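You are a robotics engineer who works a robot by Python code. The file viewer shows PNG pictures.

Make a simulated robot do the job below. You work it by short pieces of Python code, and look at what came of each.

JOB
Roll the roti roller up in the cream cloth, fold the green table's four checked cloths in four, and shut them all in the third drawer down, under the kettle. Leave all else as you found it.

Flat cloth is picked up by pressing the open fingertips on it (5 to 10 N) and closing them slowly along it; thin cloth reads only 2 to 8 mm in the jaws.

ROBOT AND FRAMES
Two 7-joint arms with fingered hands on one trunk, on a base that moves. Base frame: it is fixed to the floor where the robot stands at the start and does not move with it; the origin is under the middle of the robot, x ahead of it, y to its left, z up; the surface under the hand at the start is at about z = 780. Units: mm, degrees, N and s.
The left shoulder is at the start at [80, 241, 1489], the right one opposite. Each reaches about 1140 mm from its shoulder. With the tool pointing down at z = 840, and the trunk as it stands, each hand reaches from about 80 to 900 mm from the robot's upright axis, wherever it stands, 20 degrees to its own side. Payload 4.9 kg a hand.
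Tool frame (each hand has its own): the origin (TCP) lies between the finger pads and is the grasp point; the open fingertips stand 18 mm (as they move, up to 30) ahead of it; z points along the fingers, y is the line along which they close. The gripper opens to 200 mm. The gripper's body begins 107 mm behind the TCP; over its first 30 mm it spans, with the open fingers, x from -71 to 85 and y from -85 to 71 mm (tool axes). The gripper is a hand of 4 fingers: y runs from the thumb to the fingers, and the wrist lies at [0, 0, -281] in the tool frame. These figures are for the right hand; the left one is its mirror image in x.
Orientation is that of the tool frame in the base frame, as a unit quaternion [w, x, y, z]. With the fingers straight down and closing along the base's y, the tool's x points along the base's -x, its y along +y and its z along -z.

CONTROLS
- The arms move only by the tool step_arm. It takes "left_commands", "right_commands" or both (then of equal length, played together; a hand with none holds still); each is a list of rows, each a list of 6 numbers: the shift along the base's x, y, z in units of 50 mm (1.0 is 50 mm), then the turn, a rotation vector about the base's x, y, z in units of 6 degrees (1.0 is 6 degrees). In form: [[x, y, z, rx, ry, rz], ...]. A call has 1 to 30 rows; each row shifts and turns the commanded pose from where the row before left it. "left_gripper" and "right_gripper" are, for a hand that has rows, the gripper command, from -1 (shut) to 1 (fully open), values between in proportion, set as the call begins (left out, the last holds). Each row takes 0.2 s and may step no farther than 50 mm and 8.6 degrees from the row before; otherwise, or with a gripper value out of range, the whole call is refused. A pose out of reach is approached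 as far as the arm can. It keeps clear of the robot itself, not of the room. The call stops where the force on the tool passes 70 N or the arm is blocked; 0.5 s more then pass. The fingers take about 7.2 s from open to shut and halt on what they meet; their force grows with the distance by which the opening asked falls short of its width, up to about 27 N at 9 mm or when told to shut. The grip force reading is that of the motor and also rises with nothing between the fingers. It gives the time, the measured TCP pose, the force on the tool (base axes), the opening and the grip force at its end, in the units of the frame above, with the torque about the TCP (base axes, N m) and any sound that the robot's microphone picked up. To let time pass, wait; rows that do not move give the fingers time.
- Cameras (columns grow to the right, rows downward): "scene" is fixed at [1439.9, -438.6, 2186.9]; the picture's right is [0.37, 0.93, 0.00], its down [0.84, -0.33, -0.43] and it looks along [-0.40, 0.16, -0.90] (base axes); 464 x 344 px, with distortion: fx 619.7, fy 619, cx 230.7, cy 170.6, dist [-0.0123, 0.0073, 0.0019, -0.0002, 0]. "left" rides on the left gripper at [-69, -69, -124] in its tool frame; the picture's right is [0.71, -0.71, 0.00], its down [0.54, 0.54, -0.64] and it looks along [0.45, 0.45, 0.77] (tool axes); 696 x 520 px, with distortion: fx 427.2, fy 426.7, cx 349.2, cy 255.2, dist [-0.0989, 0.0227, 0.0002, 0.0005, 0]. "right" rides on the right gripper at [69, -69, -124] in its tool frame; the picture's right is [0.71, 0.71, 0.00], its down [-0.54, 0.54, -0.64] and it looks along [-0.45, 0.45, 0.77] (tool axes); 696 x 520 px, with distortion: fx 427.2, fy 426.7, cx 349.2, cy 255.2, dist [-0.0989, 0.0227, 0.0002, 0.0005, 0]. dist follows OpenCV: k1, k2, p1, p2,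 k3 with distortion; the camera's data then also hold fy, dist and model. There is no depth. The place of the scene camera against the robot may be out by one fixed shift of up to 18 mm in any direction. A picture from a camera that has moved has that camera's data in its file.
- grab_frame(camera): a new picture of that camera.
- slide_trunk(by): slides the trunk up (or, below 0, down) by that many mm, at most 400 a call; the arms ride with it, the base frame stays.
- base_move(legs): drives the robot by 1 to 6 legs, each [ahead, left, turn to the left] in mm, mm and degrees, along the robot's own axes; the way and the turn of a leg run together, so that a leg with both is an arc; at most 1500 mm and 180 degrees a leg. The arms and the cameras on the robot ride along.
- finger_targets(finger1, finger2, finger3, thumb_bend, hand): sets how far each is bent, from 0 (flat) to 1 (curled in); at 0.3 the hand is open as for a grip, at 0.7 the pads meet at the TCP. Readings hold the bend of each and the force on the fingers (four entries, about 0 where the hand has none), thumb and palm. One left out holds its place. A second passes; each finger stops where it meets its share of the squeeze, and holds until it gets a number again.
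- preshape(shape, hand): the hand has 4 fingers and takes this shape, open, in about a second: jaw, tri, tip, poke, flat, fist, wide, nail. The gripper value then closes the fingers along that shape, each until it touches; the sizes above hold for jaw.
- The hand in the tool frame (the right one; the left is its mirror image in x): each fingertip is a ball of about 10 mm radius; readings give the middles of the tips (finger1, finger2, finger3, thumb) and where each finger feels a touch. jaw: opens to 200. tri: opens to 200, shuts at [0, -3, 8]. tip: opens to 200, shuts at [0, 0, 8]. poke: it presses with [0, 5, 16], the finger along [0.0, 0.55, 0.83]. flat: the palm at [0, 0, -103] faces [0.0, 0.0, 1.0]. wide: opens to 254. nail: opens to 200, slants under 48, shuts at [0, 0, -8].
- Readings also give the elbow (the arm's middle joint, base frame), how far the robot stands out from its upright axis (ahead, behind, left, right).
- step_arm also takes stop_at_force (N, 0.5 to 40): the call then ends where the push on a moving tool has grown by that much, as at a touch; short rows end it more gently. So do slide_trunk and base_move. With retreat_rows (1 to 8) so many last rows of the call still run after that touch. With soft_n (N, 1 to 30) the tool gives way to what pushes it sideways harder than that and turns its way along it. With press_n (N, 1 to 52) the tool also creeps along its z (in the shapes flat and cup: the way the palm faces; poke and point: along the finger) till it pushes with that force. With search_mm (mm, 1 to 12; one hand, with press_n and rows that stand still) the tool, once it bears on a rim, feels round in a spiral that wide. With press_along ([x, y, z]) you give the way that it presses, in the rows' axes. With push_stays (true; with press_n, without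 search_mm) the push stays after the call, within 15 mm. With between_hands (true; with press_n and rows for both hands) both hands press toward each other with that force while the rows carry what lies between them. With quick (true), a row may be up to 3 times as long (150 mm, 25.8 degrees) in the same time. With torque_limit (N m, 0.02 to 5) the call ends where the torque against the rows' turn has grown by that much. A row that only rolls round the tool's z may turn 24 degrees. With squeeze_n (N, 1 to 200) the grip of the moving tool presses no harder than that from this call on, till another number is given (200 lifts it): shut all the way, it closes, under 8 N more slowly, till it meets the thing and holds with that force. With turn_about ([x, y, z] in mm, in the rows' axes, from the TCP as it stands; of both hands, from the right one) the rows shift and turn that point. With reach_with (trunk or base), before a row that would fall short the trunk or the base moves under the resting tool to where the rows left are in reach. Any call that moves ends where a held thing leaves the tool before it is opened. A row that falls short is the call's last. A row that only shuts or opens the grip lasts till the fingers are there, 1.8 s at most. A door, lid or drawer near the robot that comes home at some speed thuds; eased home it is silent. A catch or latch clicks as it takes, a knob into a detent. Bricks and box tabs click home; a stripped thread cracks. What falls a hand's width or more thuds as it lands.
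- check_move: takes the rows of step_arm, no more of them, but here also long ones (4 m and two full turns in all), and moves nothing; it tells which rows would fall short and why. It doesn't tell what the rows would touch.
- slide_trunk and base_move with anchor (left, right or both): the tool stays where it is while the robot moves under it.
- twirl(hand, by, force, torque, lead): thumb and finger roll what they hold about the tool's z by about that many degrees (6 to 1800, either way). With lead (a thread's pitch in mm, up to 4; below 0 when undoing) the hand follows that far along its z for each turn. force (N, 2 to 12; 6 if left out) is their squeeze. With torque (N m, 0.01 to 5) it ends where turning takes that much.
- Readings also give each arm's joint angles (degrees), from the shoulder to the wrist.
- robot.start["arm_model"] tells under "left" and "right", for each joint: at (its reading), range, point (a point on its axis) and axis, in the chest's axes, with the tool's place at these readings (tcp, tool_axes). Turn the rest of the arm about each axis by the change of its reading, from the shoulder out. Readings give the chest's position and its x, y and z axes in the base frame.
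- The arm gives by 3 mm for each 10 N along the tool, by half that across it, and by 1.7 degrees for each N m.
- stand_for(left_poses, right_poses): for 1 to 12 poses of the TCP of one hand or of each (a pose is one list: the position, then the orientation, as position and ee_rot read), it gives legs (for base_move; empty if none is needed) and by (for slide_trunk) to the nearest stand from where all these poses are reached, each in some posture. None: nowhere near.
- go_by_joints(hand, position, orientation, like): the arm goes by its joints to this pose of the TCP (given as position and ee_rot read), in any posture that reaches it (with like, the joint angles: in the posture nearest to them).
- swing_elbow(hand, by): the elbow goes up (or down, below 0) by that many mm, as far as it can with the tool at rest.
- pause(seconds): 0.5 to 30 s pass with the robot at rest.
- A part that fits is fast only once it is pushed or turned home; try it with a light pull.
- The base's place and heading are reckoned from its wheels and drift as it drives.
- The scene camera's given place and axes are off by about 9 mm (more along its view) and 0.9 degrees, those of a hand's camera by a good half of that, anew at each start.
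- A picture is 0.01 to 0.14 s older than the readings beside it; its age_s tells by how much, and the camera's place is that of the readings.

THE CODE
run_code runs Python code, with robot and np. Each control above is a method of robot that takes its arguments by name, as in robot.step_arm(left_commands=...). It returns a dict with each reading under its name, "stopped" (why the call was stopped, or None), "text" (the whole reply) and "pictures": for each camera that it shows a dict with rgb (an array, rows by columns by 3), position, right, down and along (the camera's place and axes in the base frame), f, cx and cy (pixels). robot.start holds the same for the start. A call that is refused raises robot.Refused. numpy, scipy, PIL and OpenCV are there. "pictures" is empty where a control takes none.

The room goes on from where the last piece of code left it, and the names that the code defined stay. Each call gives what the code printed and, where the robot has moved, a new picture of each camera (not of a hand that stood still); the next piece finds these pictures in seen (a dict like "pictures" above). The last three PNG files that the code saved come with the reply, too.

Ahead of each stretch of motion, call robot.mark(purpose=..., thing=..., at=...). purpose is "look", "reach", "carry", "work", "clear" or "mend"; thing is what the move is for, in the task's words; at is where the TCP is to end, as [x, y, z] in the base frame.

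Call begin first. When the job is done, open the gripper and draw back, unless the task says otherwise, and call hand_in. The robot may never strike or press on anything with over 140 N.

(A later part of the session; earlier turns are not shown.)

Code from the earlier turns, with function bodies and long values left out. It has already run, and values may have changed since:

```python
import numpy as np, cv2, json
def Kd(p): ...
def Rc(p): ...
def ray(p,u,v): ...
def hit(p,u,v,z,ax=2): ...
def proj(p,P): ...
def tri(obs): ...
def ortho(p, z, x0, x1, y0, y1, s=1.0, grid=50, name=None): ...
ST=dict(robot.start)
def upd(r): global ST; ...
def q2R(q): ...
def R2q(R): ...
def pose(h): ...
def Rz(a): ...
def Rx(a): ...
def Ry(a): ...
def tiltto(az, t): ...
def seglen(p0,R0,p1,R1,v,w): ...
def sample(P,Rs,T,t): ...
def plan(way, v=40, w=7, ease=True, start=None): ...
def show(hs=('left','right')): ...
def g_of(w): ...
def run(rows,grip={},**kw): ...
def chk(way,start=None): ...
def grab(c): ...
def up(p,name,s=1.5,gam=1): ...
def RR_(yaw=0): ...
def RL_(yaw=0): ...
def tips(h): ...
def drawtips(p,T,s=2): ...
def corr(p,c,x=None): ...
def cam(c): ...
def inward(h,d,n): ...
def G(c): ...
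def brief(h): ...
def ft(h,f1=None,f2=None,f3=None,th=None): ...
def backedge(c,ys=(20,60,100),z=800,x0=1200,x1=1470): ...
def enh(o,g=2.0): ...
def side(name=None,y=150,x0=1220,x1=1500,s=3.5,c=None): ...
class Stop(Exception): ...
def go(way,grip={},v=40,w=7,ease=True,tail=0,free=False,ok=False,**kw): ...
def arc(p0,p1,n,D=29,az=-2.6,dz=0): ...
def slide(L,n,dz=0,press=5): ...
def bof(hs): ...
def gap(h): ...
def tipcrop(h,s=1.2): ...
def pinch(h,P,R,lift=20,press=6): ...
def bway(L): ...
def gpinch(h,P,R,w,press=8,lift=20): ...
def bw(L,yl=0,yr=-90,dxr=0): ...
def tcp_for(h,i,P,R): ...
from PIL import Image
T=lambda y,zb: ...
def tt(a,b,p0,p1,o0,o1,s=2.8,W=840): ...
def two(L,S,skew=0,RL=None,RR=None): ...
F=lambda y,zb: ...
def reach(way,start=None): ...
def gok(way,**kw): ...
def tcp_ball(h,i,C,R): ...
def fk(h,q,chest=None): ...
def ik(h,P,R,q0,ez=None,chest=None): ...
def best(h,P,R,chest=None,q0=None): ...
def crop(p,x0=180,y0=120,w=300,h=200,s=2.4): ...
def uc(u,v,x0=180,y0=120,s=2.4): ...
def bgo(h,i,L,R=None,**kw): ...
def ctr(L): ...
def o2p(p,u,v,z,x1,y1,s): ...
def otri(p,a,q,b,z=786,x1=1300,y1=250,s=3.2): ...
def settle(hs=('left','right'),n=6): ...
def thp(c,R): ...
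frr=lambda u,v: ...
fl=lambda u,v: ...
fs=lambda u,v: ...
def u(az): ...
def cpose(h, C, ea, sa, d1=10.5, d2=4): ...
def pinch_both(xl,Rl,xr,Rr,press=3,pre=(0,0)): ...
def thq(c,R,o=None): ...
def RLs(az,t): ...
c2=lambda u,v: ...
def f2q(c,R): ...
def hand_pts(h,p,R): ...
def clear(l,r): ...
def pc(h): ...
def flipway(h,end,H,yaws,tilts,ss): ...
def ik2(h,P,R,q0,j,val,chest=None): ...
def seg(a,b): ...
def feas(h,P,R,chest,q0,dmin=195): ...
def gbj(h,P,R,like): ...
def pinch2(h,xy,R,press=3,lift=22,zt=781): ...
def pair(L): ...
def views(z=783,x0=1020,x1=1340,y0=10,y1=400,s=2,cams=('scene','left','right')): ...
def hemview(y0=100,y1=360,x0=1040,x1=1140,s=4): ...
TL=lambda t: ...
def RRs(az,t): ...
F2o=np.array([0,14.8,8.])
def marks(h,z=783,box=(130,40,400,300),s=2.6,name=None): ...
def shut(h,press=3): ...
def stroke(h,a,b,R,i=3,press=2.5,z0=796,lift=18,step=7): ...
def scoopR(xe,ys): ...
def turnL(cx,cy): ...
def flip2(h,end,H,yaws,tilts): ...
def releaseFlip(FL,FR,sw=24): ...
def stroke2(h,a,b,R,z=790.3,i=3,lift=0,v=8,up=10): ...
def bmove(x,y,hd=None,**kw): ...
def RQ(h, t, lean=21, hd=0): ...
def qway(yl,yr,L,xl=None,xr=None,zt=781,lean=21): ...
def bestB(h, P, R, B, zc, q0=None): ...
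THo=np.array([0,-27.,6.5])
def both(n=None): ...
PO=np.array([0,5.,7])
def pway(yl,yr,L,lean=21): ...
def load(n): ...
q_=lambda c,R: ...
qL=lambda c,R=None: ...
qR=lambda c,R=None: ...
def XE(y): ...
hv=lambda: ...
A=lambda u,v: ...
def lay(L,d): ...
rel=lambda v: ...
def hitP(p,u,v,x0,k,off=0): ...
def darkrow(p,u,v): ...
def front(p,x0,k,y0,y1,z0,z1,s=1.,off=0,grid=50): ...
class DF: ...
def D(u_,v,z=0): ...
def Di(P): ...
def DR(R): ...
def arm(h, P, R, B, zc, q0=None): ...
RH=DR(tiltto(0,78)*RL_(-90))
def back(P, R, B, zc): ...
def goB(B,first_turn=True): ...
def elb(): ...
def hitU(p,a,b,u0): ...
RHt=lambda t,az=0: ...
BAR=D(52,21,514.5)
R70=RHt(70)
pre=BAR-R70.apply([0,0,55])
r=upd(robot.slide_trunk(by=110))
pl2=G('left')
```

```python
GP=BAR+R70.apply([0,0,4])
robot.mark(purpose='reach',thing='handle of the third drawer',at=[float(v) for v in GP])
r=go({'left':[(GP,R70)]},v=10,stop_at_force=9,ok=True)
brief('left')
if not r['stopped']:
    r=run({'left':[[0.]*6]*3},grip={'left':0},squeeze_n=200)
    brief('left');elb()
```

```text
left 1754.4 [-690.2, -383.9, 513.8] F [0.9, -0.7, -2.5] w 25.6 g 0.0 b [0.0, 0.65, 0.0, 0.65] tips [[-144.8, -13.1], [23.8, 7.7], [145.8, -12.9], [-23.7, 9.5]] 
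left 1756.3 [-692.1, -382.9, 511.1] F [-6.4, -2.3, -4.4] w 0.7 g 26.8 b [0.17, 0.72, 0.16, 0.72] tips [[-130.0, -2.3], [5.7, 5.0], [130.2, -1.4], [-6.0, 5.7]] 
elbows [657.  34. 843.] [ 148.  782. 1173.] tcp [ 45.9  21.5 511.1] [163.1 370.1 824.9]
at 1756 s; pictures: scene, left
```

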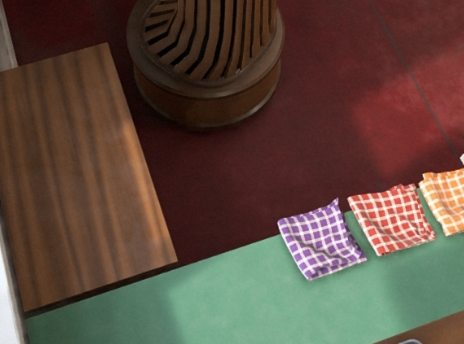

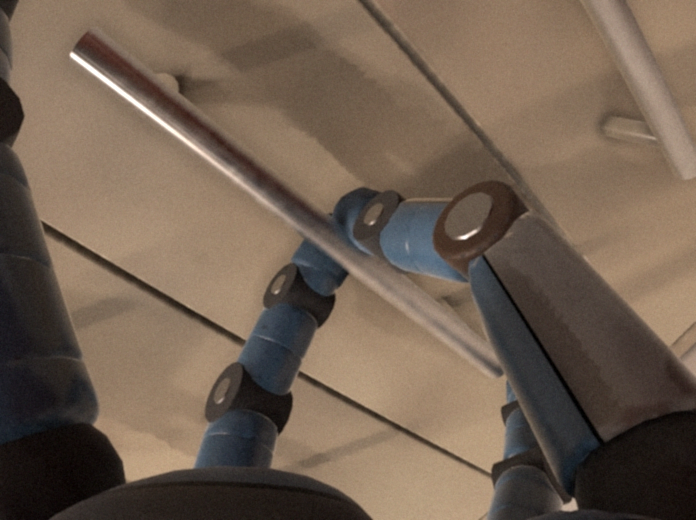

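```python
def barp(uu,t,d=4): R=RHt(t);return (D(uu,21,514.5)+R.apply([0,0,d]),R)
robot.mark(purpose='work',thing='third drawer (pull it open)',at=[float(v) for v in barp(450,50)[0]])
r=go({'left':[barp(100,70)]},v=10,stop_at_force=38,ok=True)
brief('left');elb()
if not r['stopped'] and ST['left_width']<12:
    r=go({'left':[barp(150,70),barp(290,52)]},v=22,w=3,ok=True)
    brief('left');elb();print(ST['left_joint angles'])
```

```text
left 1758.8 [-640.1, -386.8, 511.2] F [-5.7, -2.5, -7.2] w 1.1 g 26.8 b [0.26, 0.72, 0.26, 0.72] tips [[-115.2, 6.5], [4.7, 4.5], [116.2, 5.7], [-6.0, 5.7]] 
elbows [726.  35. 816.] [ 148.  782. 1173.] tcp [ 98.1  21.3 511.2] [163.4 369.9 825. ]
left 1761.3 [-452.8, -400.9, 512.8] F [-5.2, -0.3, -11.3] w 0.0 g 26.8 b [0.26, 0.72, 0.26, 0.7] tips [[-115.2, 6.5], [4.5, 5.1], [116.2, 5.7], [-9.4, 8.2]] 
elbows [910.  76. 789.] [ 148.  782. 1173.] tcp [285.9  20.7 512.8] [163.3 369.7 824.6]
[92.5, 25.1, -121.9, 94.0, 29.8, -28.2, -10.4]
at 1761 s; pictures: scene, left
```

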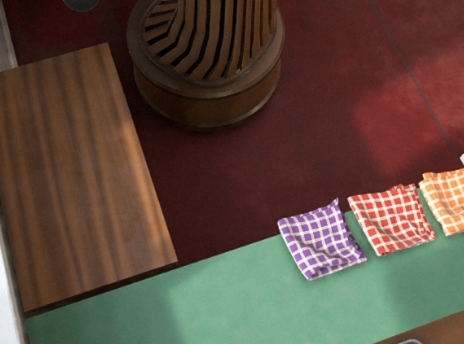

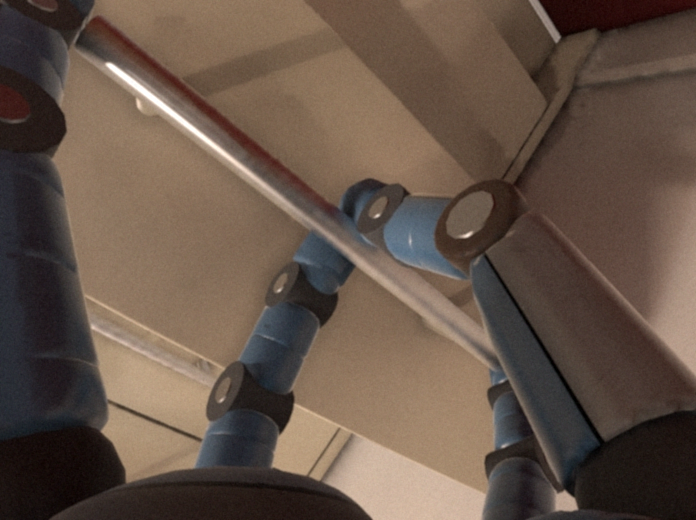

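```python
r=go({'left':[barp(380,52)]},v=10,stop_at_force=15,ok=True)
brief('left');elb();print(ST['left_joint angles'],ST['chest position'])
if not r['stopped']:
    chk({'left':[barp(420,52),barp(460,52),barp(500,52),barp(540,52)]})
pr2=G('right');Image.fromarray(pr2['rgb']).save('a.png')
```

```text
left 1765.3 [-361.0, -407.3, 512.7] F [-4.3, -2.5, -10.2] w 0.0 g 27.1 b [0.26, 0.72, 0.26, 0.7] tips [[-115.2, 6.5], [4.5, 5.1], [116.2, 5.7], [-9.4, 8.2]] 
elbows [987.  15. 840.] [ 148.  782. 1173.] tcp [377.9  21.  512.7] [163.8 369.3 825.2]
[96.9, 39.7, -135.6, 102.2, 19.5, -21.6, 9.7] [59.3, 18.1, 1202.7]
left hand would fall short: row 2 (row 2: joint 1, 3 at its end (1 is at the shoulder); short by 48.0 mm and 0.0 degrees; another posture of the arm reaches the last pose; with reach_with the robot looks for a place from which the rows are in reach)
left fingertips at the last pose, as now bent (base frame): [[-199.0, -303.0, 511.0], [-208.0, -418.0, 515.0], [-215.0, -533.0, 511.0], [-203.0, -418.0, 503.0]]
at 1765 s; pictures: scene, left, a.png
```

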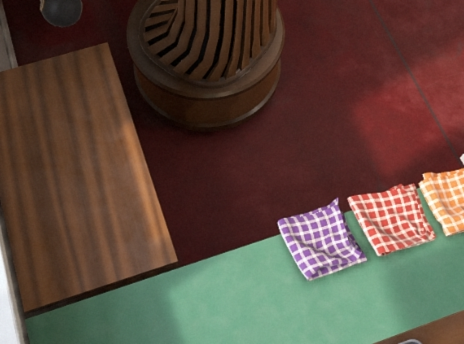

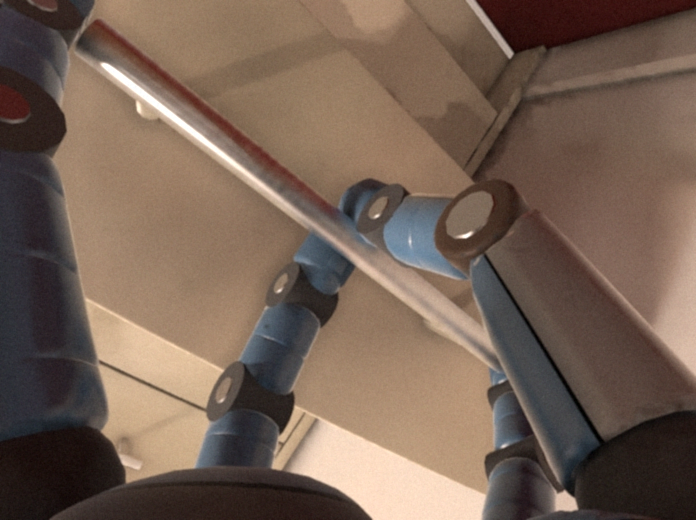

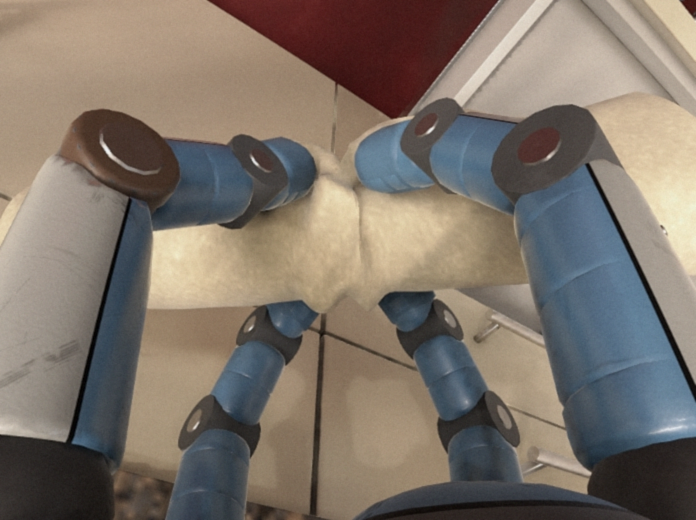

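```python
ps=G('scene')
Image.fromarray(crop(ps,0,0,200,130,6)).save('a.png')
E=hit(ps,61,7,840);c1=hit(ps,108,43,780);c2=hit(ps,2,72,780);print(E.round(),c1.round(),c2.round(),ST['left_elbow'])
# drawer as the right camera sees it
for uv in [(497,0),(400,125),(548,0),(635,0),(696,62),(590,0),(696,100)]:
    print(uv,[Di(hit(pr2,*uv,z)).round() for z in (460,560,586)])
Image.fromarray(crop(pr2,380,0,316,360,2.6)).save('b.png')
```

```text
[ 281. -461.  840.] [ 394. -373.  780.] [ 384. -664.  780.] [246.0, -457.0, 840.0]
(497, 0) [array([268., 253., 460.]), array([263., 287., 560.]), array([261., 296., 586.])]
(400, 125) [array([102., 252., 460.]), array([131., 287., 560.]), array([138., 296., 586.])]
(548, 0) [array([299., 209., 460.]), array([287., 252., 560.]), array([284., 264., 586.])]
(635, 0) [array([354., 133., 460.]), array([331., 192., 560.]), array([325., 207., 586.])]
(696, 62) [array([359.,  17., 460.]), array([336., 100., 560.]), array([329., 121., 586.])]
(590, 0) [array([325., 173., 460.]), array([308., 224., 560.]), array([304., 237., 586.])]
(696, 100) [array([335., -26., 460.]), array([316.,  65., 560.]), array([311.,  89., 586.])]
at 1765 s; pictures: a.png, b.png
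```

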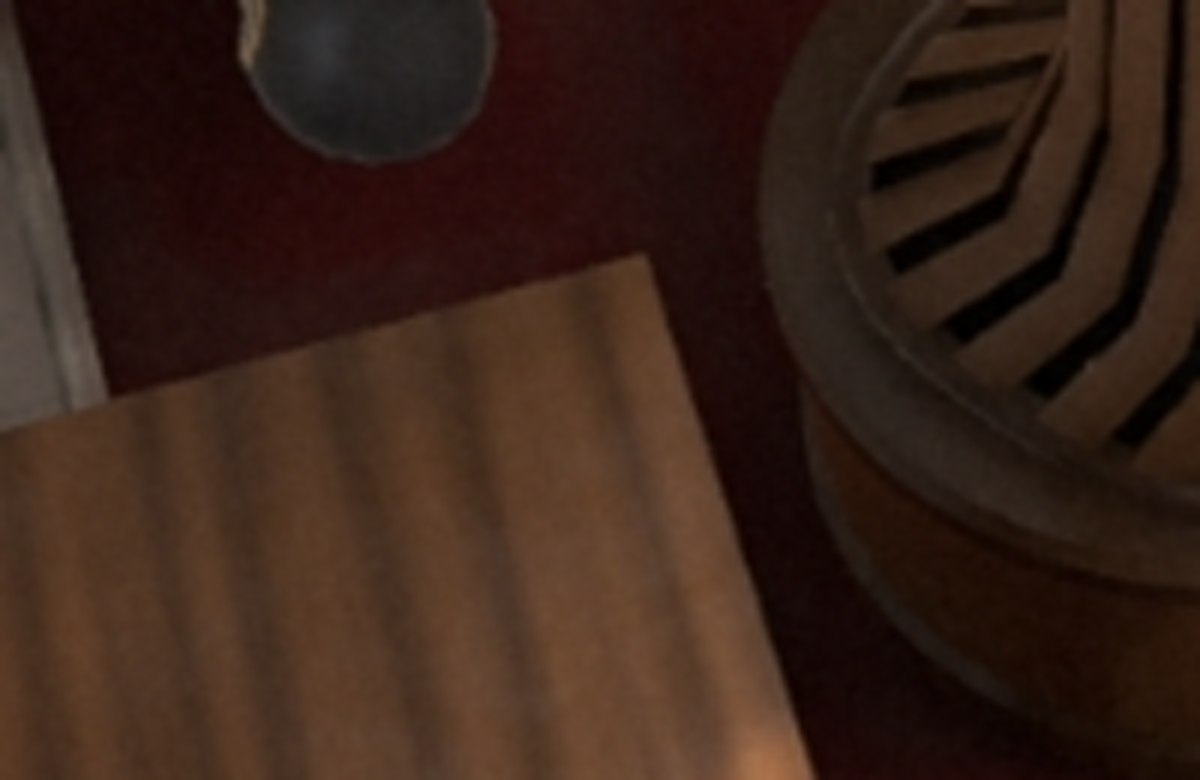

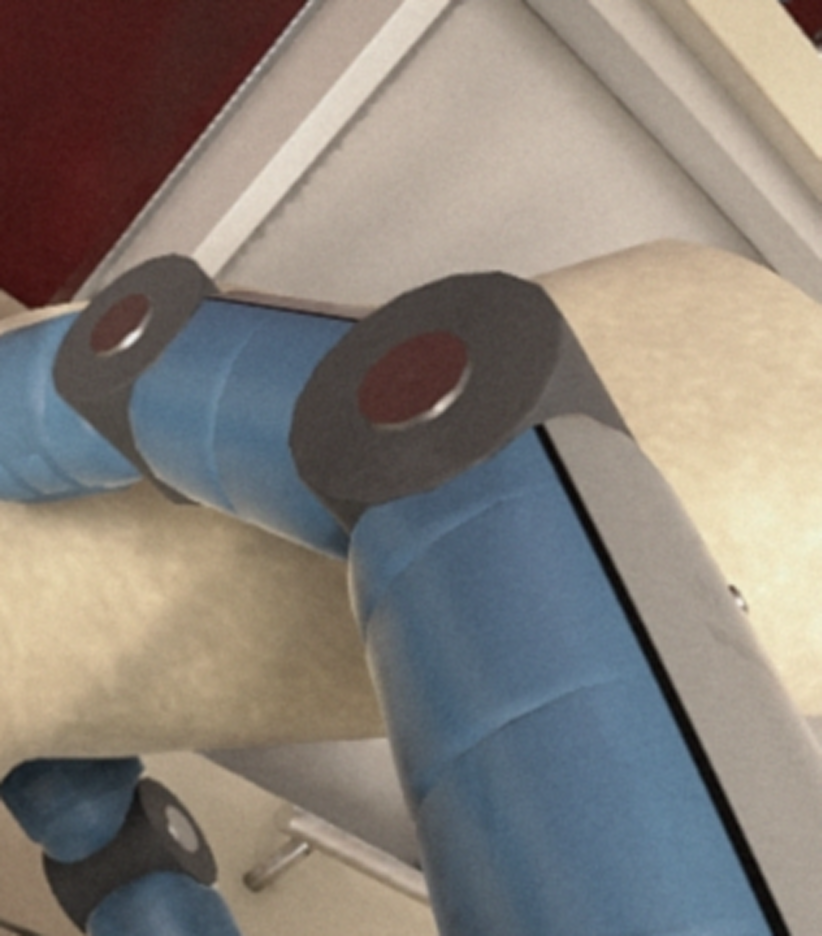

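```python
r=go({'left':[barp(420,52)]},v=10,stop_at_force=15,ok=True)
brief('left');elb();print(ST['left_joint angles'],ST['chest position'])
```

```text
left 1767.5 [-322.3, -410.3, 512.6] F [-5.0, -1.3, -8.9] w 0.0 g 26.8 b [0.26, 0.72, 0.26, 0.7] tips [[-115.2, 6.5], [4.5, 5.1], [116.2, 5.7], [-9.4, 8.2]] 
elbows [1018.   10.  858.] [ 148.  781. 1173.] tcp [416.7  20.8 512.6] [163.8 369.3 824.9]
[100.5, 43.6, -140.3, 104.7, 14.7, -19.1, 15.4] [59.6, 18.2, 1203.6]
at 1768 s; pictures: scene, left
```

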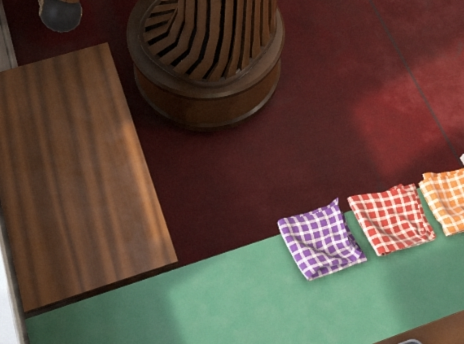

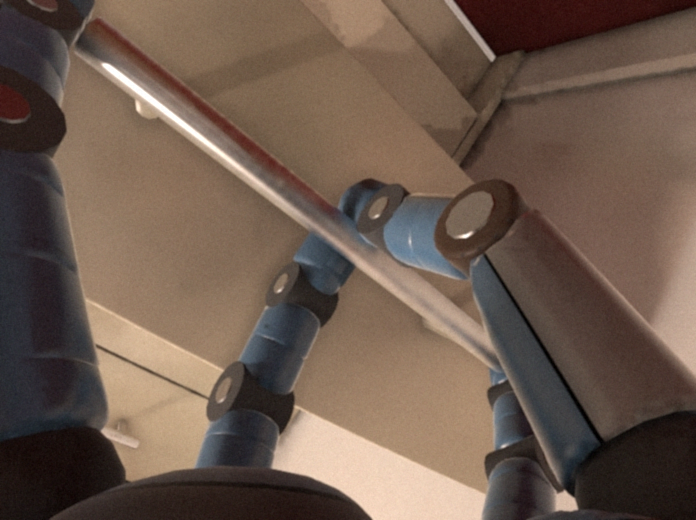

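```python
H=ST['robot x, y, heading'][2];d=(Rz(-H)*Rz(DF.a)).apply([85,0,0])
robot.mark(purpose='work',thing='third drawer (pull it open)',at=[float(v) for v in barp(505,52)[0]])
r=upd(robot.base_move(legs=[[float(d[0]),float(d[1]),0]],stop_at_force=15));print(r['stopped']);print(r['text'][:600])
brief('left');elb();X,Y,H=ST['robot x, y, heading'];print(Di([X,Y,0]).round(),H)
```

```text
None
clock: 1769.9
left_position: [-236.0, -417.0, 512.6]
left_ee_rot: [-0.3, -0.614, 0.657, 0.32]
left_wrist_force: [-4.2, -3.0, -8.9]
left_ft_torque: [-0.05, -0.06, 0.31]
left_width: 0.0
left_grasp_force: 26.2
left_shape: tip
left_bend: [0.26, 0.72, 0.26, 0.7]
left_finger forces: [0.0, 0.1, 0.0, 0.0, 0.0, 0.1]
left_fingertips: [[-115.2, -0.4, 6.5], [0.0, 4.5, 5.1], [116.2, 0.2, 5.7], [0.0, -9.4, 8.2]]
left_joint angles: [100.4, 43.6, -140.2, 104.6, 14.8, -19.1, 15.4]
left_elbow: [363.0, -470.0, 858.0]
right_position: [-463.7, -50.8, 824.8]
right_ee_rot: [0.0, 0.991, -0.137, -0.003]
right_wrist_fo
left 1769.9 [-236.0, -417.0, 512.6] F [-4.2, -3.0, -8.9] w 0.0 g 26.2 b [0.26, 0.72, 0.26, 0.7] tips [[-115.2, 6.5], [4.5, 5.1], [116.2, 5.7], [-9.4, 8.2]] 
elbows [1105.   11.  858.] [ 233.  781. 1173.] tcp [503.3  20.3 512.6] [249.8 369.1 824.8]
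[859. 477.   0.] -150.3
at 1770 s; pictures: scene, right, left
```

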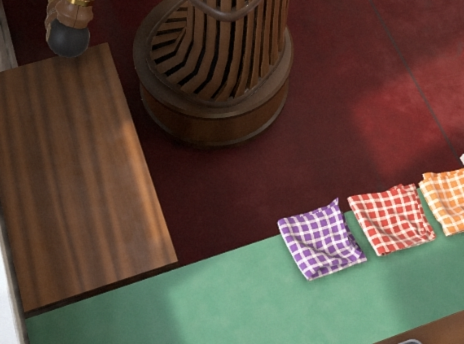

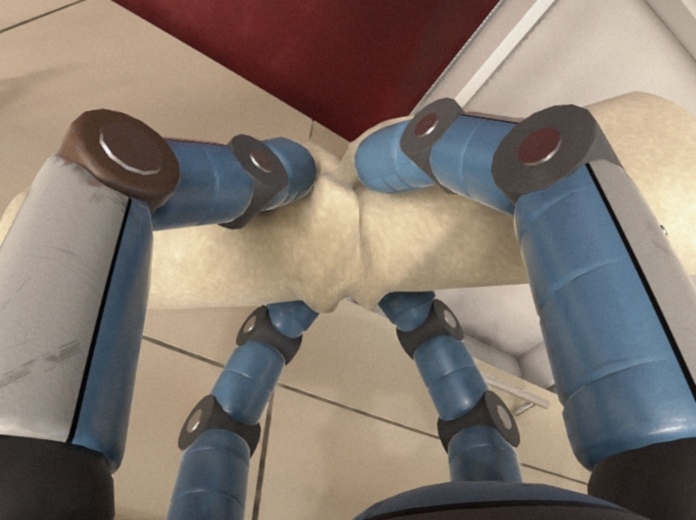

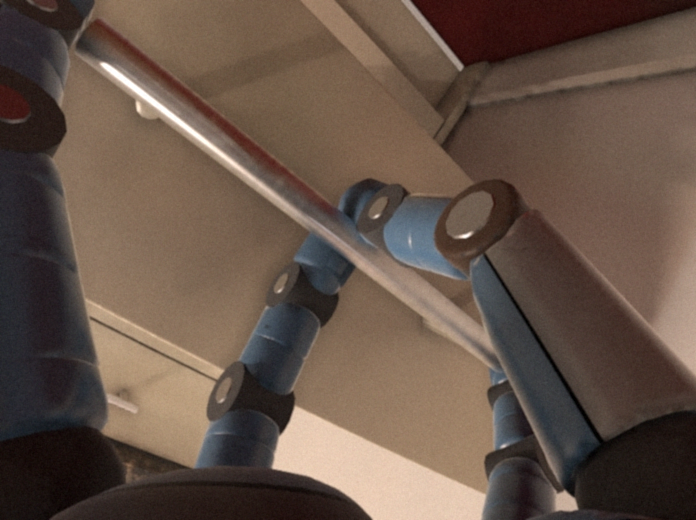

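```python
pr3=G('right')
print(THo,PO,F2o)
def lay(h,uu,vc,z,t,S=135,lean=21):
    s=-1 if h=='left' else 1
    return thq(D(uu,vc+s*S/2,z),DR(RQ(h,t,lean)),PO)
for B in [(800,330,20),(800,330,10),(820,360,25),(859,477,33.7),(780,300,15)]:
  for zc in (1100,1200):
    print(B,zc)
    for h in ('left','right'):
        q0=[60,30,-100,90,40,-20,-10] if h=='left' else [60,40,-100,90,60,-40,20];out=[]
        for uu,z,t in [(200,750,20),(170,575,24),(380,485,20)]:
            P,R=lay(h,uu,21,z,t);q,m,e,err=arm(h,P,R,B,zc,q0);q0=q;out.append((m,[int(x) for x in e],float(err)))
        print('  ',h,out,q)
Image.fromarray(crop(pr3,400,260,200,180,5)).save('a.png')
```

```text
[  0.  -27.    6.5] [0. 5. 7.] [ 0.  14.8  8. ]
(800, 330, 20) 1100
   left [(38, [668, -320, 932], 0.0), (50, [677, -277, 848], 0.0), (24, [843, -302, 855], 0.0)] [  81.   60. -123.  114.   61.  -51.   18.]
   right [(25, [232, 595, 932], 0.0), (38, [272, 605, 859], 0.0), (28, [408, 601, 725], 0.0)] [  46.   35. -119.  117.    7.  -80.  100.]
(800, 330, 20) 1200
   left [(42, [685, -293, 968], 0.0), (50, [681, -236, 898], 0.0), (21, [842, -259, 898], 0.0)] [  82.   51. -126.  101.   59.  -47.    8.]
   right [(30, [305, 597, 912], 0.0), (43, [349, 599, 867], 0.0), (23, [424, 596, 814], 0.0)] [  46.   33. -124.  104.    3.  -67.  102.]
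(800, 330, 10) 1100
   left [(31, [664, -328, 927], 0.0), (34, [676, -282, 842], 0.0), (14, [785, -343, 935], 0.0)] [  87.   72. -133.  118.   59.  -37.   28.]
   right [(30, [272, 597, 917], 0.0), (44, [312, 604, 846], 0.0), (33, [385, 595, 763], 0.0)] [  26.   43. -114.  112.   14.  -76.  106.]
(800, 330, 10) 1200
   left [(33, [681, -300, 966], 0.0), (34, [679, -246, 896], 0.0), (11, [785, -307, 964], 0.0)] [  88.   62. -136.  105.   59.  -34.   18.]
   right [(30, [348, 590, 899], 0.0), (51, [396, 589, 853], 0.0), (31, [478, 601, 801], 0.0)] [  35.   29. -116.   99.    5.  -66.   94.]
(820, 360, 25) 1100
   left [(41, [684, -283, 940], 0.0), (55, [687, -237, 856], 0.0), (32, [865, -257, 833], 0.0)] [  74.   56. -115.  107.   65.  -55.   10.]
   right [(27, [233, 596, 931], 0.0), (40, [273, 604, 859], 0.0), (30, [376, 594, 745], 0.0)] [  44.   40. -117.  115.   10.  -79.  105.]
(820, 360, 25) 1200
   left [(45, [696, -258, 982], 0.0), (56, [684, -200, 912], 0.0), (30, [860, -212, 881], 0.0)] [  74.   47. -117.   94.   63.  -51.   -0.]
   right [(30, [306, 597, 912], 0.0), (46, [350, 598, 867], 0.0), (26, [443, 599, 804], 0.0)] [  51.   30. -121.  102.    3.  -68.   99.]
(859, 477, 33.7) 1100
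   left [(38, [709, -141, 963], 0.0), (52, [689, -89, 888], 0.0), (50, [881, -122, 822], 0.0)] [ 56.  52. -97.  85.  76. -63. -10.]
   right [(30, [247, 596, 927], 0.0), (46, [284, 605, 854], 0.0), (38, [358, 588, 770], 0.0)] [  33.   44. -105.  103.   16.  -77.  110.]
(859, 477, 33.7) 1200
   left [(43, [710, -119, 1015], 0.0), (38, [658, -41, 959], 0.0), (52, [859, -82, 881], 0.0)] [ 52.  45. -95.  71.  75. -58. -21.]
   right [(31, [314, 597, 915], 0.0), (51, [358, 596, 869], 0.0), (47, [455, 601, 802], 0.0)] [  37.   28. -100.   91.    5.  -67.   97.]
(780, 300, 15) 1100
   left [(29, [649, -354, 923], 0.0), (41, [666, -311, 841], 0.0), (16, [799, -356, 896], 0.0)] [  84.   67. -131.  120.   55.  -43.   29.]
   right [(23, [233, 595, 931], 0.0), (36, [273, 604, 859], 0.0), (25, [390, 597, 738], 0.0)] [  42.   39. -122.  119.    8.  -79.  103.]
(780, 300, 15) 1200
   left [(34, [671, -323, 956], 0.0), (41, [674, -270, 890], 0.0), (12, [798, -319, 935], 0.0)] [  85.   58. -135.  107.   53.  -38.   20.]
   right [(28, [307, 596, 911], 0.0), (41, [354, 598, 866], 0.0), (20, [408, 591, 824], 0.0)] [  42.   36. -127.  106.    3.  -67.  105.]
at 1770 s; pictures: a.png
```

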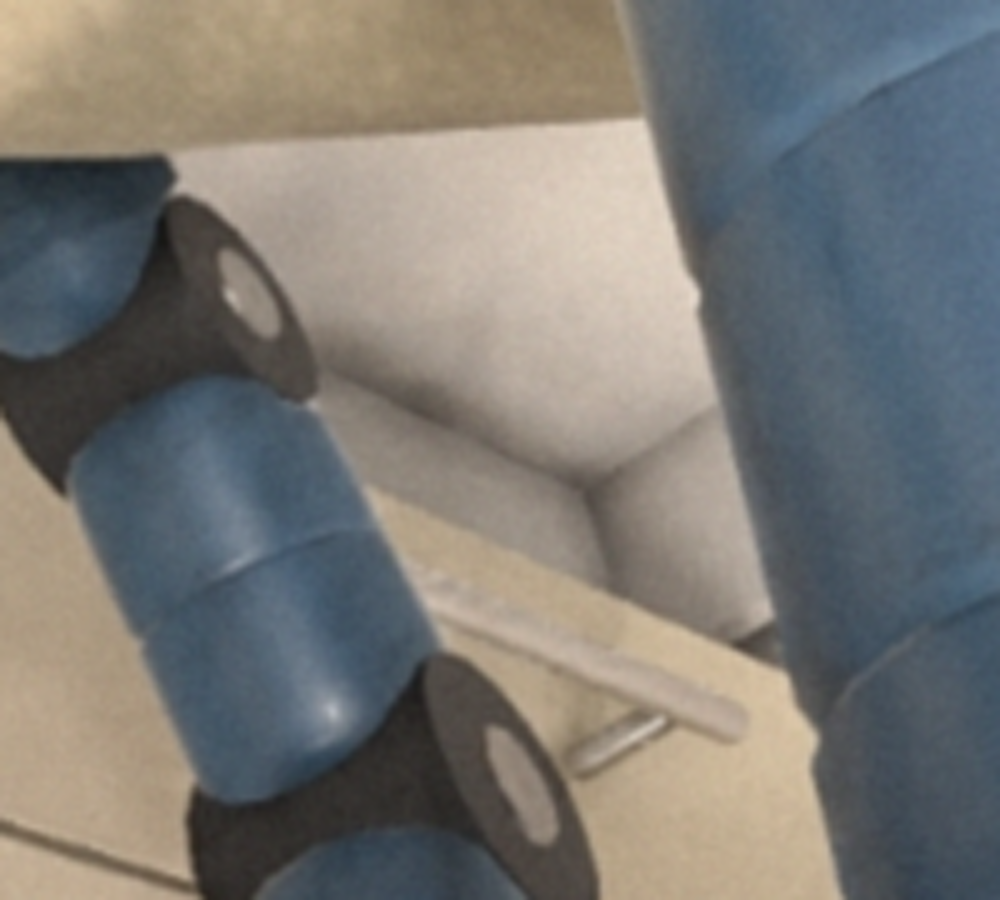

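```python
R52=RHt(52);P0=pose('left')[0]
LV=(D(400,-70,790),DR(RQ('left',25)))
way={'left':[(P0-R52.apply([0,0,27]),R52),(D(527,20,600),RHt(45)),(D(490,0,690),RHt(38)),LV]}
chk(way)
B1=(859,477,33.7);q0=None
for P,R in way['left']:
    q,m,e,err=arm('left',P,R,B1,1203,q0);q0=q;print(q,m,e,err)
```

```text
every row is in reach
left fingertips at the last pose, as now bent (base frame): [[-324.0, -391.0, 821.0], [-352.0, -497.0, 788.0], [-374.0, -604.0, 748.0], [-341.0, -497.0, 780.0]]
[  85.   57. -145.  108.  -24.  -22.   70.] 2 [1073.  -96.  928.] 0.0
[  84.   62. -139.  121.    4.  -33.   49.] 8 [1077. -124.  966.] 0.0
[  80.   63. -122.  128.   30.  -51.   32.] 19 [1047. -141.  977.] 0.0
[ 62.  66. -92. 103.  86. -67.  -1.] 44 [ 926. -182. 1020.] 0.0
at 1770 s; pictures: scene
```

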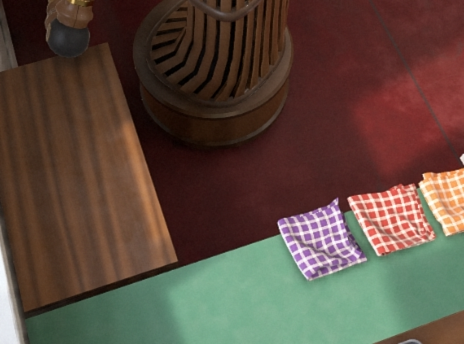

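```python
LV=(D(400,-10,790),DR(RQ('left',25,12)))
print(arm('left',*LV,B1,1203,q0))
robot.mark(purpose='clear',thing='handle of the third drawer',at=[float(v) for v in LV[0]])
r=run({'left':[[0.]*6]*2},grip={'left':28});brief('left')
if ST['left_width']>20:
    r=go({'left':[(P0-R52.apply([0,0,27]),R52)]},v=12,free=True);brief('left');elb()
    r=gok({'left':[(D(527,20,600),RHt(45)),(D(490,10,690),RHt(38)),LV]},grip={'left':110},v=30,w=5);brief('left');elb()
pl=G('left');pr=G('right')
Image.fromarray(crop(pl,0,0,696,520,1.6)).save('a.png')
```

```text
(array([ 61.,  65., -95., 115.,  69., -69.,  18.]), 32, array([ 915., -179., 1012.]), np.float64(0.0))
left 1773.3 [-236.6, -417.1, 512.3] F [0.6, -0.1, -1.3] w 28.8 g 0.0 b [0.0, 0.65, 0.0, 0.64] tips [[-145.4, -12.0], [22.6, 7.8], [146.4, -13.1], [-24.2, 8.5]] 
left 1774.6 [-215.0, -418.4, 530.0] F [-0.3, 0.3, -2.1] w 27.7 g 0.0 b [0.0, 0.64, 0.0, 0.64] tips [[-146.2, -12.7], [23.6, 7.0], [146.4, -13.1], [-24.2, 8.5]] 
elbows [1124.   -2.  877.] [ 233.  781. 1173.] tcp [524.3  20.4 530. ] [250.2 369.7 825.4]
left 1777.4 [-341.5, -439.0, 789.6] F [0.3, 0.1, -0.9] w 109.4 g 0.1 b [0.0, 0.48, 0.0, 0.48] tips [[-146.2, -12.7], [63.9, 7.5], [146.4, -13.1], [-65.2, 9.0]] 
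elbows [ 917. -186. 1047.] [ 234.  782. 1173.] tcp [399.6  -9.3 789.6] [250.4 369.8 825.2]
at 1777 s; pictures: scene, left, a.png
```

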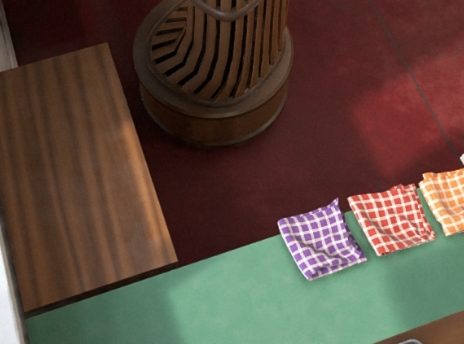

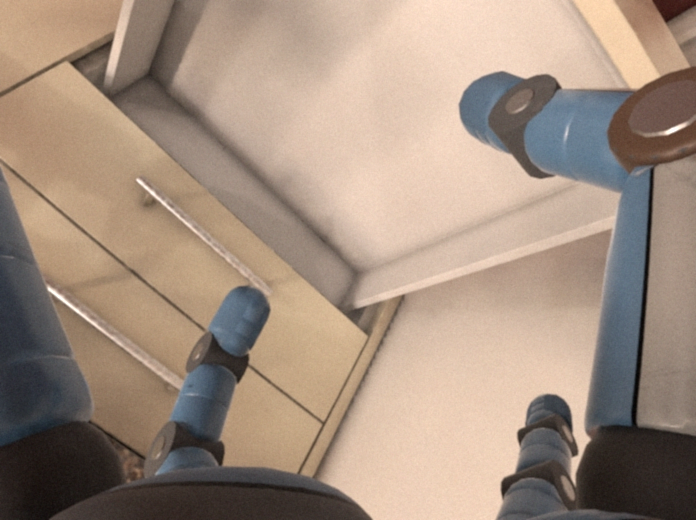

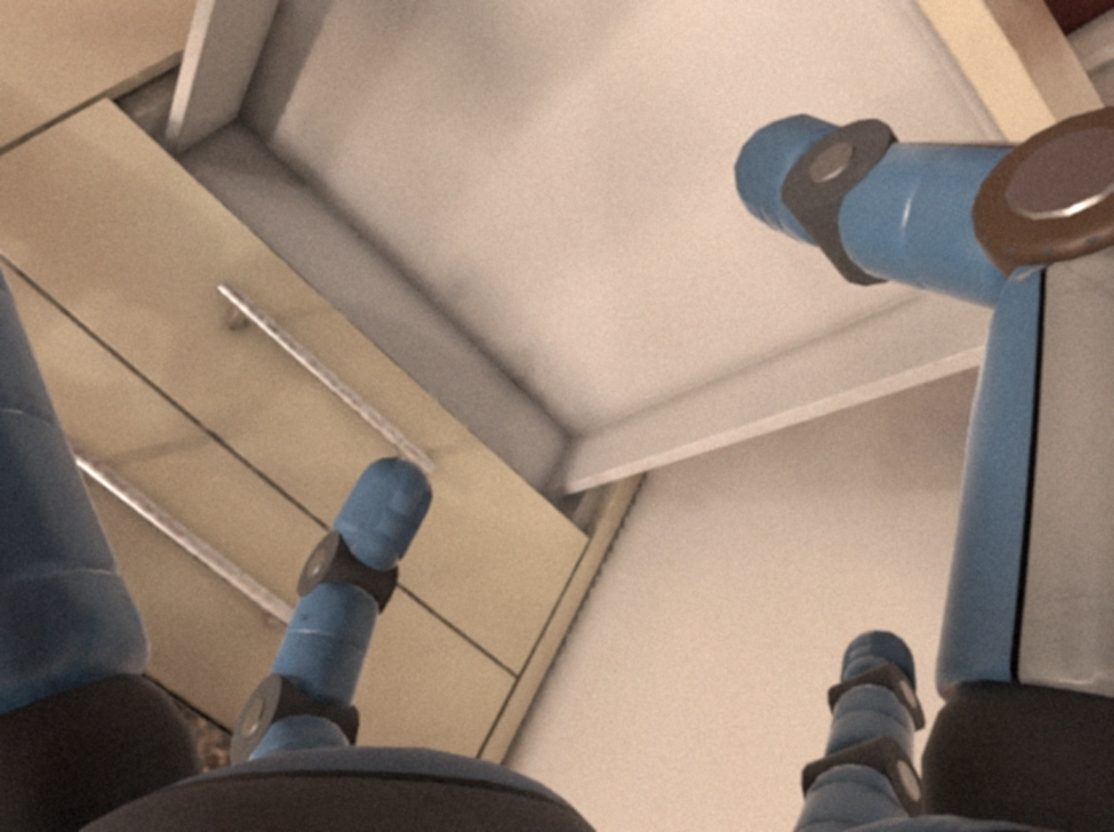

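```python
X,e=tri([(pl,357.5,273),(pr,518,357.4)]);print('rear-left floor',Di(X).round(1),e);zf=X[2]
for n,uv in dict(rear_right=(150,75),left_floor=(570,185),right_floor=(175,5)).items(): print(n,Di(hit(pl,*uv,zf)).round())
def hitV(p,a,b,v0):
    o=Di(p['position']);r=Rz(-DF.a).apply(ray(p,a,b));return o+r*(v0-o[1])/r[1]
vl=Di(X)[1]
for uv in [(352,306),(610,217),(610,229)]: print('left top',hitV(pl,*uv,vl).round(),hitV(pl,*uv,vl-12).round())
for uv in [(67,61),(367,336)]: print('2nd front bottom corners',hitU(pl,*uv,15).round())
for uv in [(575,0),(625,88),(612,0),(660,72)]: print('front top',Di(hit(pl,*uv,584)).round())
for uv in [(404,297),(313,478)]: print('wall',hitU(pl,*uv,15).round())
print('bar2',hitU(pl,139,180,52).round(),hitU(pl,270,293,52).round())
for uv in [(497,0),(410,117),(548,0),(480,90)]: print('right wall',[Di(hit(pr,*uv,z)).round() for z in (zf,550)])
def orthoD(p,z,u0=-60,u1=540,v0=-300,v1=340,s=1.5):
    us=np.arange(u0,u1,1/s);vs=np.arange(v0,v1,1/s);V,U=np.meshgrid(vs,us)
    P_=DF.O+Rz(DF.a).apply(np.stack([U,V,0*U+z],-1).reshape(-1,3))
    C=(P_-p['position'])@Rc(p).T;K,d=Kd(p);a=C[:,0]/C[:,2];b=C[:,1]/C[:,2];r2=a*a+b*b;kk=1+d[0]*r2+d[1]*r2*r2
    UU=K[0,0]*a*kk+K[0,2];VV=K[1,1]*b*kk+K[1,2];UU[(C[:,2]<=0)|(r2>2)]=-9
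    o=cv2.remap(np.ascontiguousarray(p['rgb']),UU.reshape(U.shape).astype('f4'),VV.reshape(U.shape).astype('f4'),cv2.INTER_CUBIC);g=o.copy()
    for y in np.arange(np.ceil(v0/50)*50,v1,50): c=int((y-v0)*s);cv2.line(g,(c,0),(c,o.shape[0]),(0,0,255),1)
    for x in np.arange(np.ceil(u0/50)*50,u1,50): c=int((x-u0)*s);cv2.line(g,(0,c),(o.shape[1],c),(0,0,255),1)
    o=cv2.addWeighted(o,.8,g,.2,0)
    for y in np.arange(np.ceil(v0/50)*50,v1,50): cv2.putText(o,str(int(y)),(int((y-v0)*s)+2,12),0,.4,(255,255,0),1)
    for x in np.arange(np.ceil(u0/50)*50,u1,50): cv2.putText(o,str(int(x)),(2,int((x-u0)*s)-2),0,.4,(255,255,0),1)
    return o
Image.fromarray(np.hstack([orthoD(pl,zf,s=1.2),orthoD(pr,zf,s=1.2)])).save('a.png')
```

```text
rear-left floor [ -40.3 -203.6  477.9] [0.3 0.3]
rear_right [-38. 241. 478.]
left_floor [ 338. -205.  478.]
right_floor [103. 242. 478.]
left top [   6. -204.  563.] [ -20. -216.  547.]
left top [ 385. -204.  559.] [ 379. -216.  542.]
left top [ 386. -204.  575.] [ 380. -216.  559.]
2nd front bottom corners [ 15. 288. 587.]
2nd front bottom corners [  15. -245.  590.]
front top [456. -29. 584.]
front top [452. -94. 584.]
front top [472. -41. 584.]
front top [473. -95. 584.]
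wall [  15. -273.  488.]
wall [  15. -269.  796.]
bar2 [ 52. 119. 659.] [ 52. -79. 657.]
right wall [array([353., 260., 478.]), array([350., 284., 550.])]
right wall [array([208., 255., 478.]), array([227., 281., 550.])]
right wall [array([383., 217., 478.]), array([375., 249., 550.])]
right wall [array([277., 210., 478.]), array([285., 243., 550.])]
at 1777 s; pictures: a.png
```

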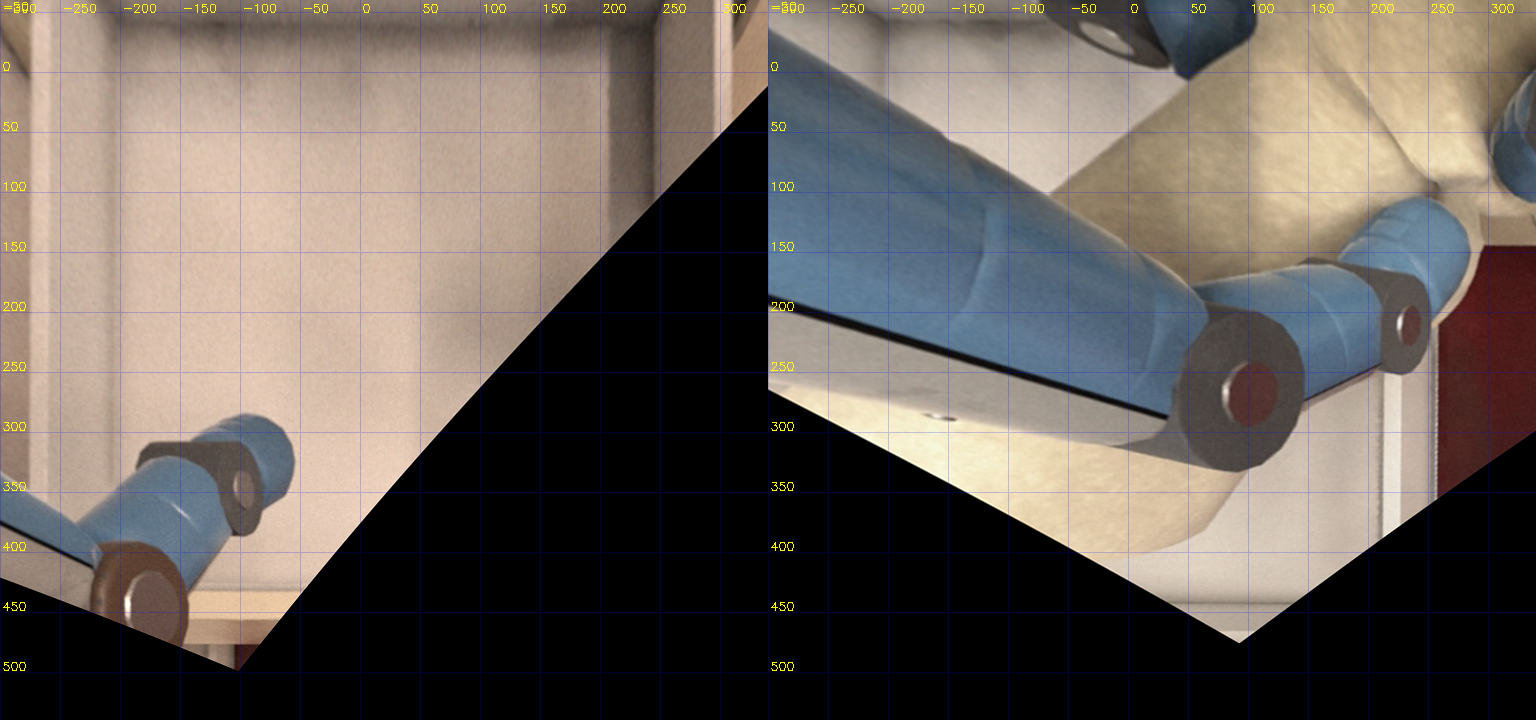

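```python
ZF=478
brief('right')
RRt=lambda t: DR(tiltto(0,t)*RR_(-45))
for zc in (1203,1150,1100):
  q0=None
  for P,t in [((250,150,760),10),((170,55,640),30),((90,55,508),38)]:
    q,m,e,err=arm('right',D(*P),RRt(t),B1,zc,q0);q0=q;print(zc,P,q,m,e,err)
chk({'right':[(D(250,150,760),RRt(10)),(D(170,55,640),RRt(30)),(D(90,55,508),RRt(38))]})
```

```text
right 1777.4 [-463.1, -50.2, 825.2] F [0.1, 0.1, -1.5] w 48.2 g 17.9 b [0.64, 0.62, 0.61, 0.61] tips [[26.0, 4.4], [31.7, 6.0], [-33.4, 5.0], [-29.9, 6.6]] 
1203 (250, 150, 760) [  29.   78. -101.   99.   67.  -84.   62.] 31 [ 228.  553. 1107.] 0.0
1203 (170, 55, 640) [  11.   73. -110.   72.   48.  -75.   66.] 37 [ 284.  431. 1056.] 0.0
1203 (90, 55, 508) [  -3.   61. -113.   36.   43.  -55.   61.] 34 [372. 372. 974.] 0.0
1150 (250, 150, 760) [ 29.  84. -99. 101.  73. -85.  63.] 30 [ 220.  552. 1099.] 0.0
1150 (170, 55, 640) [  12.   78. -110.   77.   52.  -77.   67.] 37 [ 269.  435. 1043.] 0.0
1150 (90, 55, 508) [   3.   67. -116.   50.   43.  -62.   65.] 31 [328. 393. 961.] 0.0
1100 (250, 150, 760) [ 29.  90. -98. 103.  79. -85.  63.] 30 [ 217.  552. 1095.] 0.0
1100 (170, 55, 640) [  13.   84. -111.   81.   57.  -78.   68.] 36 [ 259.  438. 1036.] 0.0
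1100 (90, 55, 508) [   7.   73. -117.   59.   45.  -66.   66.] 30 [301. 405. 948.] 0.0
every row is in reach
right fingertips at the last pose, as now bent (base frame): [[-631.0, -366.0, 489.0], [-673.0, -368.0, 520.0], [-673.0, -335.0, 522.0], [-632.0, -332.0, 489.0]]
at 1777 s; pictures: scene
```

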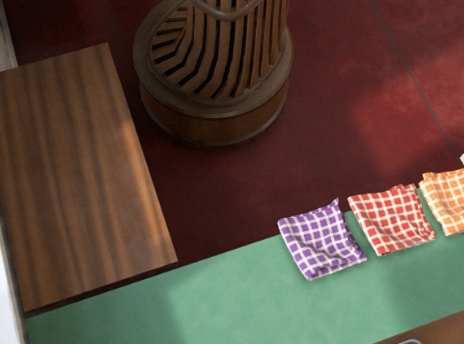

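```python
LV2=(D(520,30,800),DR(RQ('left',35,5)))
print(arm('left',*LV2,B1,1203,ST['left_joint angles']))
Pm=(pose('left')[0]+LV2[0])/2
way={'right':[(D(235,230,770),Rz(14)*RRt(8)),(D(160,55,610),RRt(32))],'left':[(D(490,20,798),DR(RQ('left',32,7))),LV2]}
print(clear(LV2,way['right'][1]),clear(way['left'][0],way['right'][0]))
chk(way)
```

```text
(array([  77.,   77., -114.,  140.,   45.,  -54.,   38.]), 7, array([1044., -188., 1082.]), np.float64(0.0))
(266, (np.int64(1), np.int64(9))) (260, (np.int64(1), np.int64(7)))
every row is in reach
left fingertips at the last pose, as now bent (base frame): [[-193.0, -266.0, 821.0], [-275.0, -404.0, 830.0], [-229.0, -555.0, 801.0], [-170.0, -412.0, 756.0]]
right fingertips at the last pose, as now bent (base frame): [[-559.0, -371.0, 592.0], [-604.0, -373.0, 619.0], [-605.0, -340.0, 621.0], [-560.0, -338.0, 592.0]]
at 1777 s; pictures: scene
```

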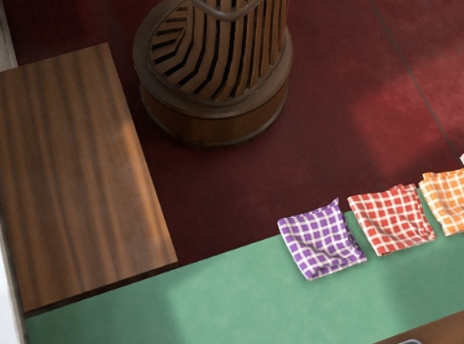

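```python
LV2=(D(470,0,790),DR(RQ('left',30,8)))
print(arm('left',*LV2,B1,1203,ST['left_joint angles']))
way={'right':[(D(235,230,770),Rz(14)*RRt(8)),(D(160,55,610),RRt(32))],'left':[(D(455,-2,790),DR(RQ('left',29,9))),LV2]}
print(clear(LV2,way['right'][1]),clear(way['left'][0],way['right'][0]))
robot.mark(purpose='carry',thing='roti roller in the cream cloth',at=[float(v) for v in D(90,55,508)])
if reach(way): r=go(way,v=24,w=4)
brief('right');elb()
pl=G('left');pr=G('right')
Image.fromarray(crop(pl,0,0,696,520,1.6)).save('a.png')
Image.fromarray(orthoD(pl,600,u0=0,u1=350,v0=-200,v1=300,s=2.4)).save('b.png')
```

```text
(array([  72.,   68., -104.,  129.,   59.,  -63.,   23.]), 18, array([1001., -176., 1022.]), np.float64(0.0))
(216, (np.int64(1), np.int64(9))) (251, (np.int64(3), np.int64(3)))
right 1781.9 [-576.3, -357.8, 609.2] F [0.2, 0.0, -1.9] w 47.9 g 17.7 b [0.64, 0.62, 0.61, 0.61] tips [[26.0, 4.4], [31.7, 6.0], [-33.4, 5.0], [-29.0, 6.8]] 
elbows [1004. -173. 1033.] [ 295.  432. 1031.] tcp [470.6  -0.8 790.4] [159.6  54.8 609.2]
at 1782 s; pictures: scene, right, left, a.png, b.png
```

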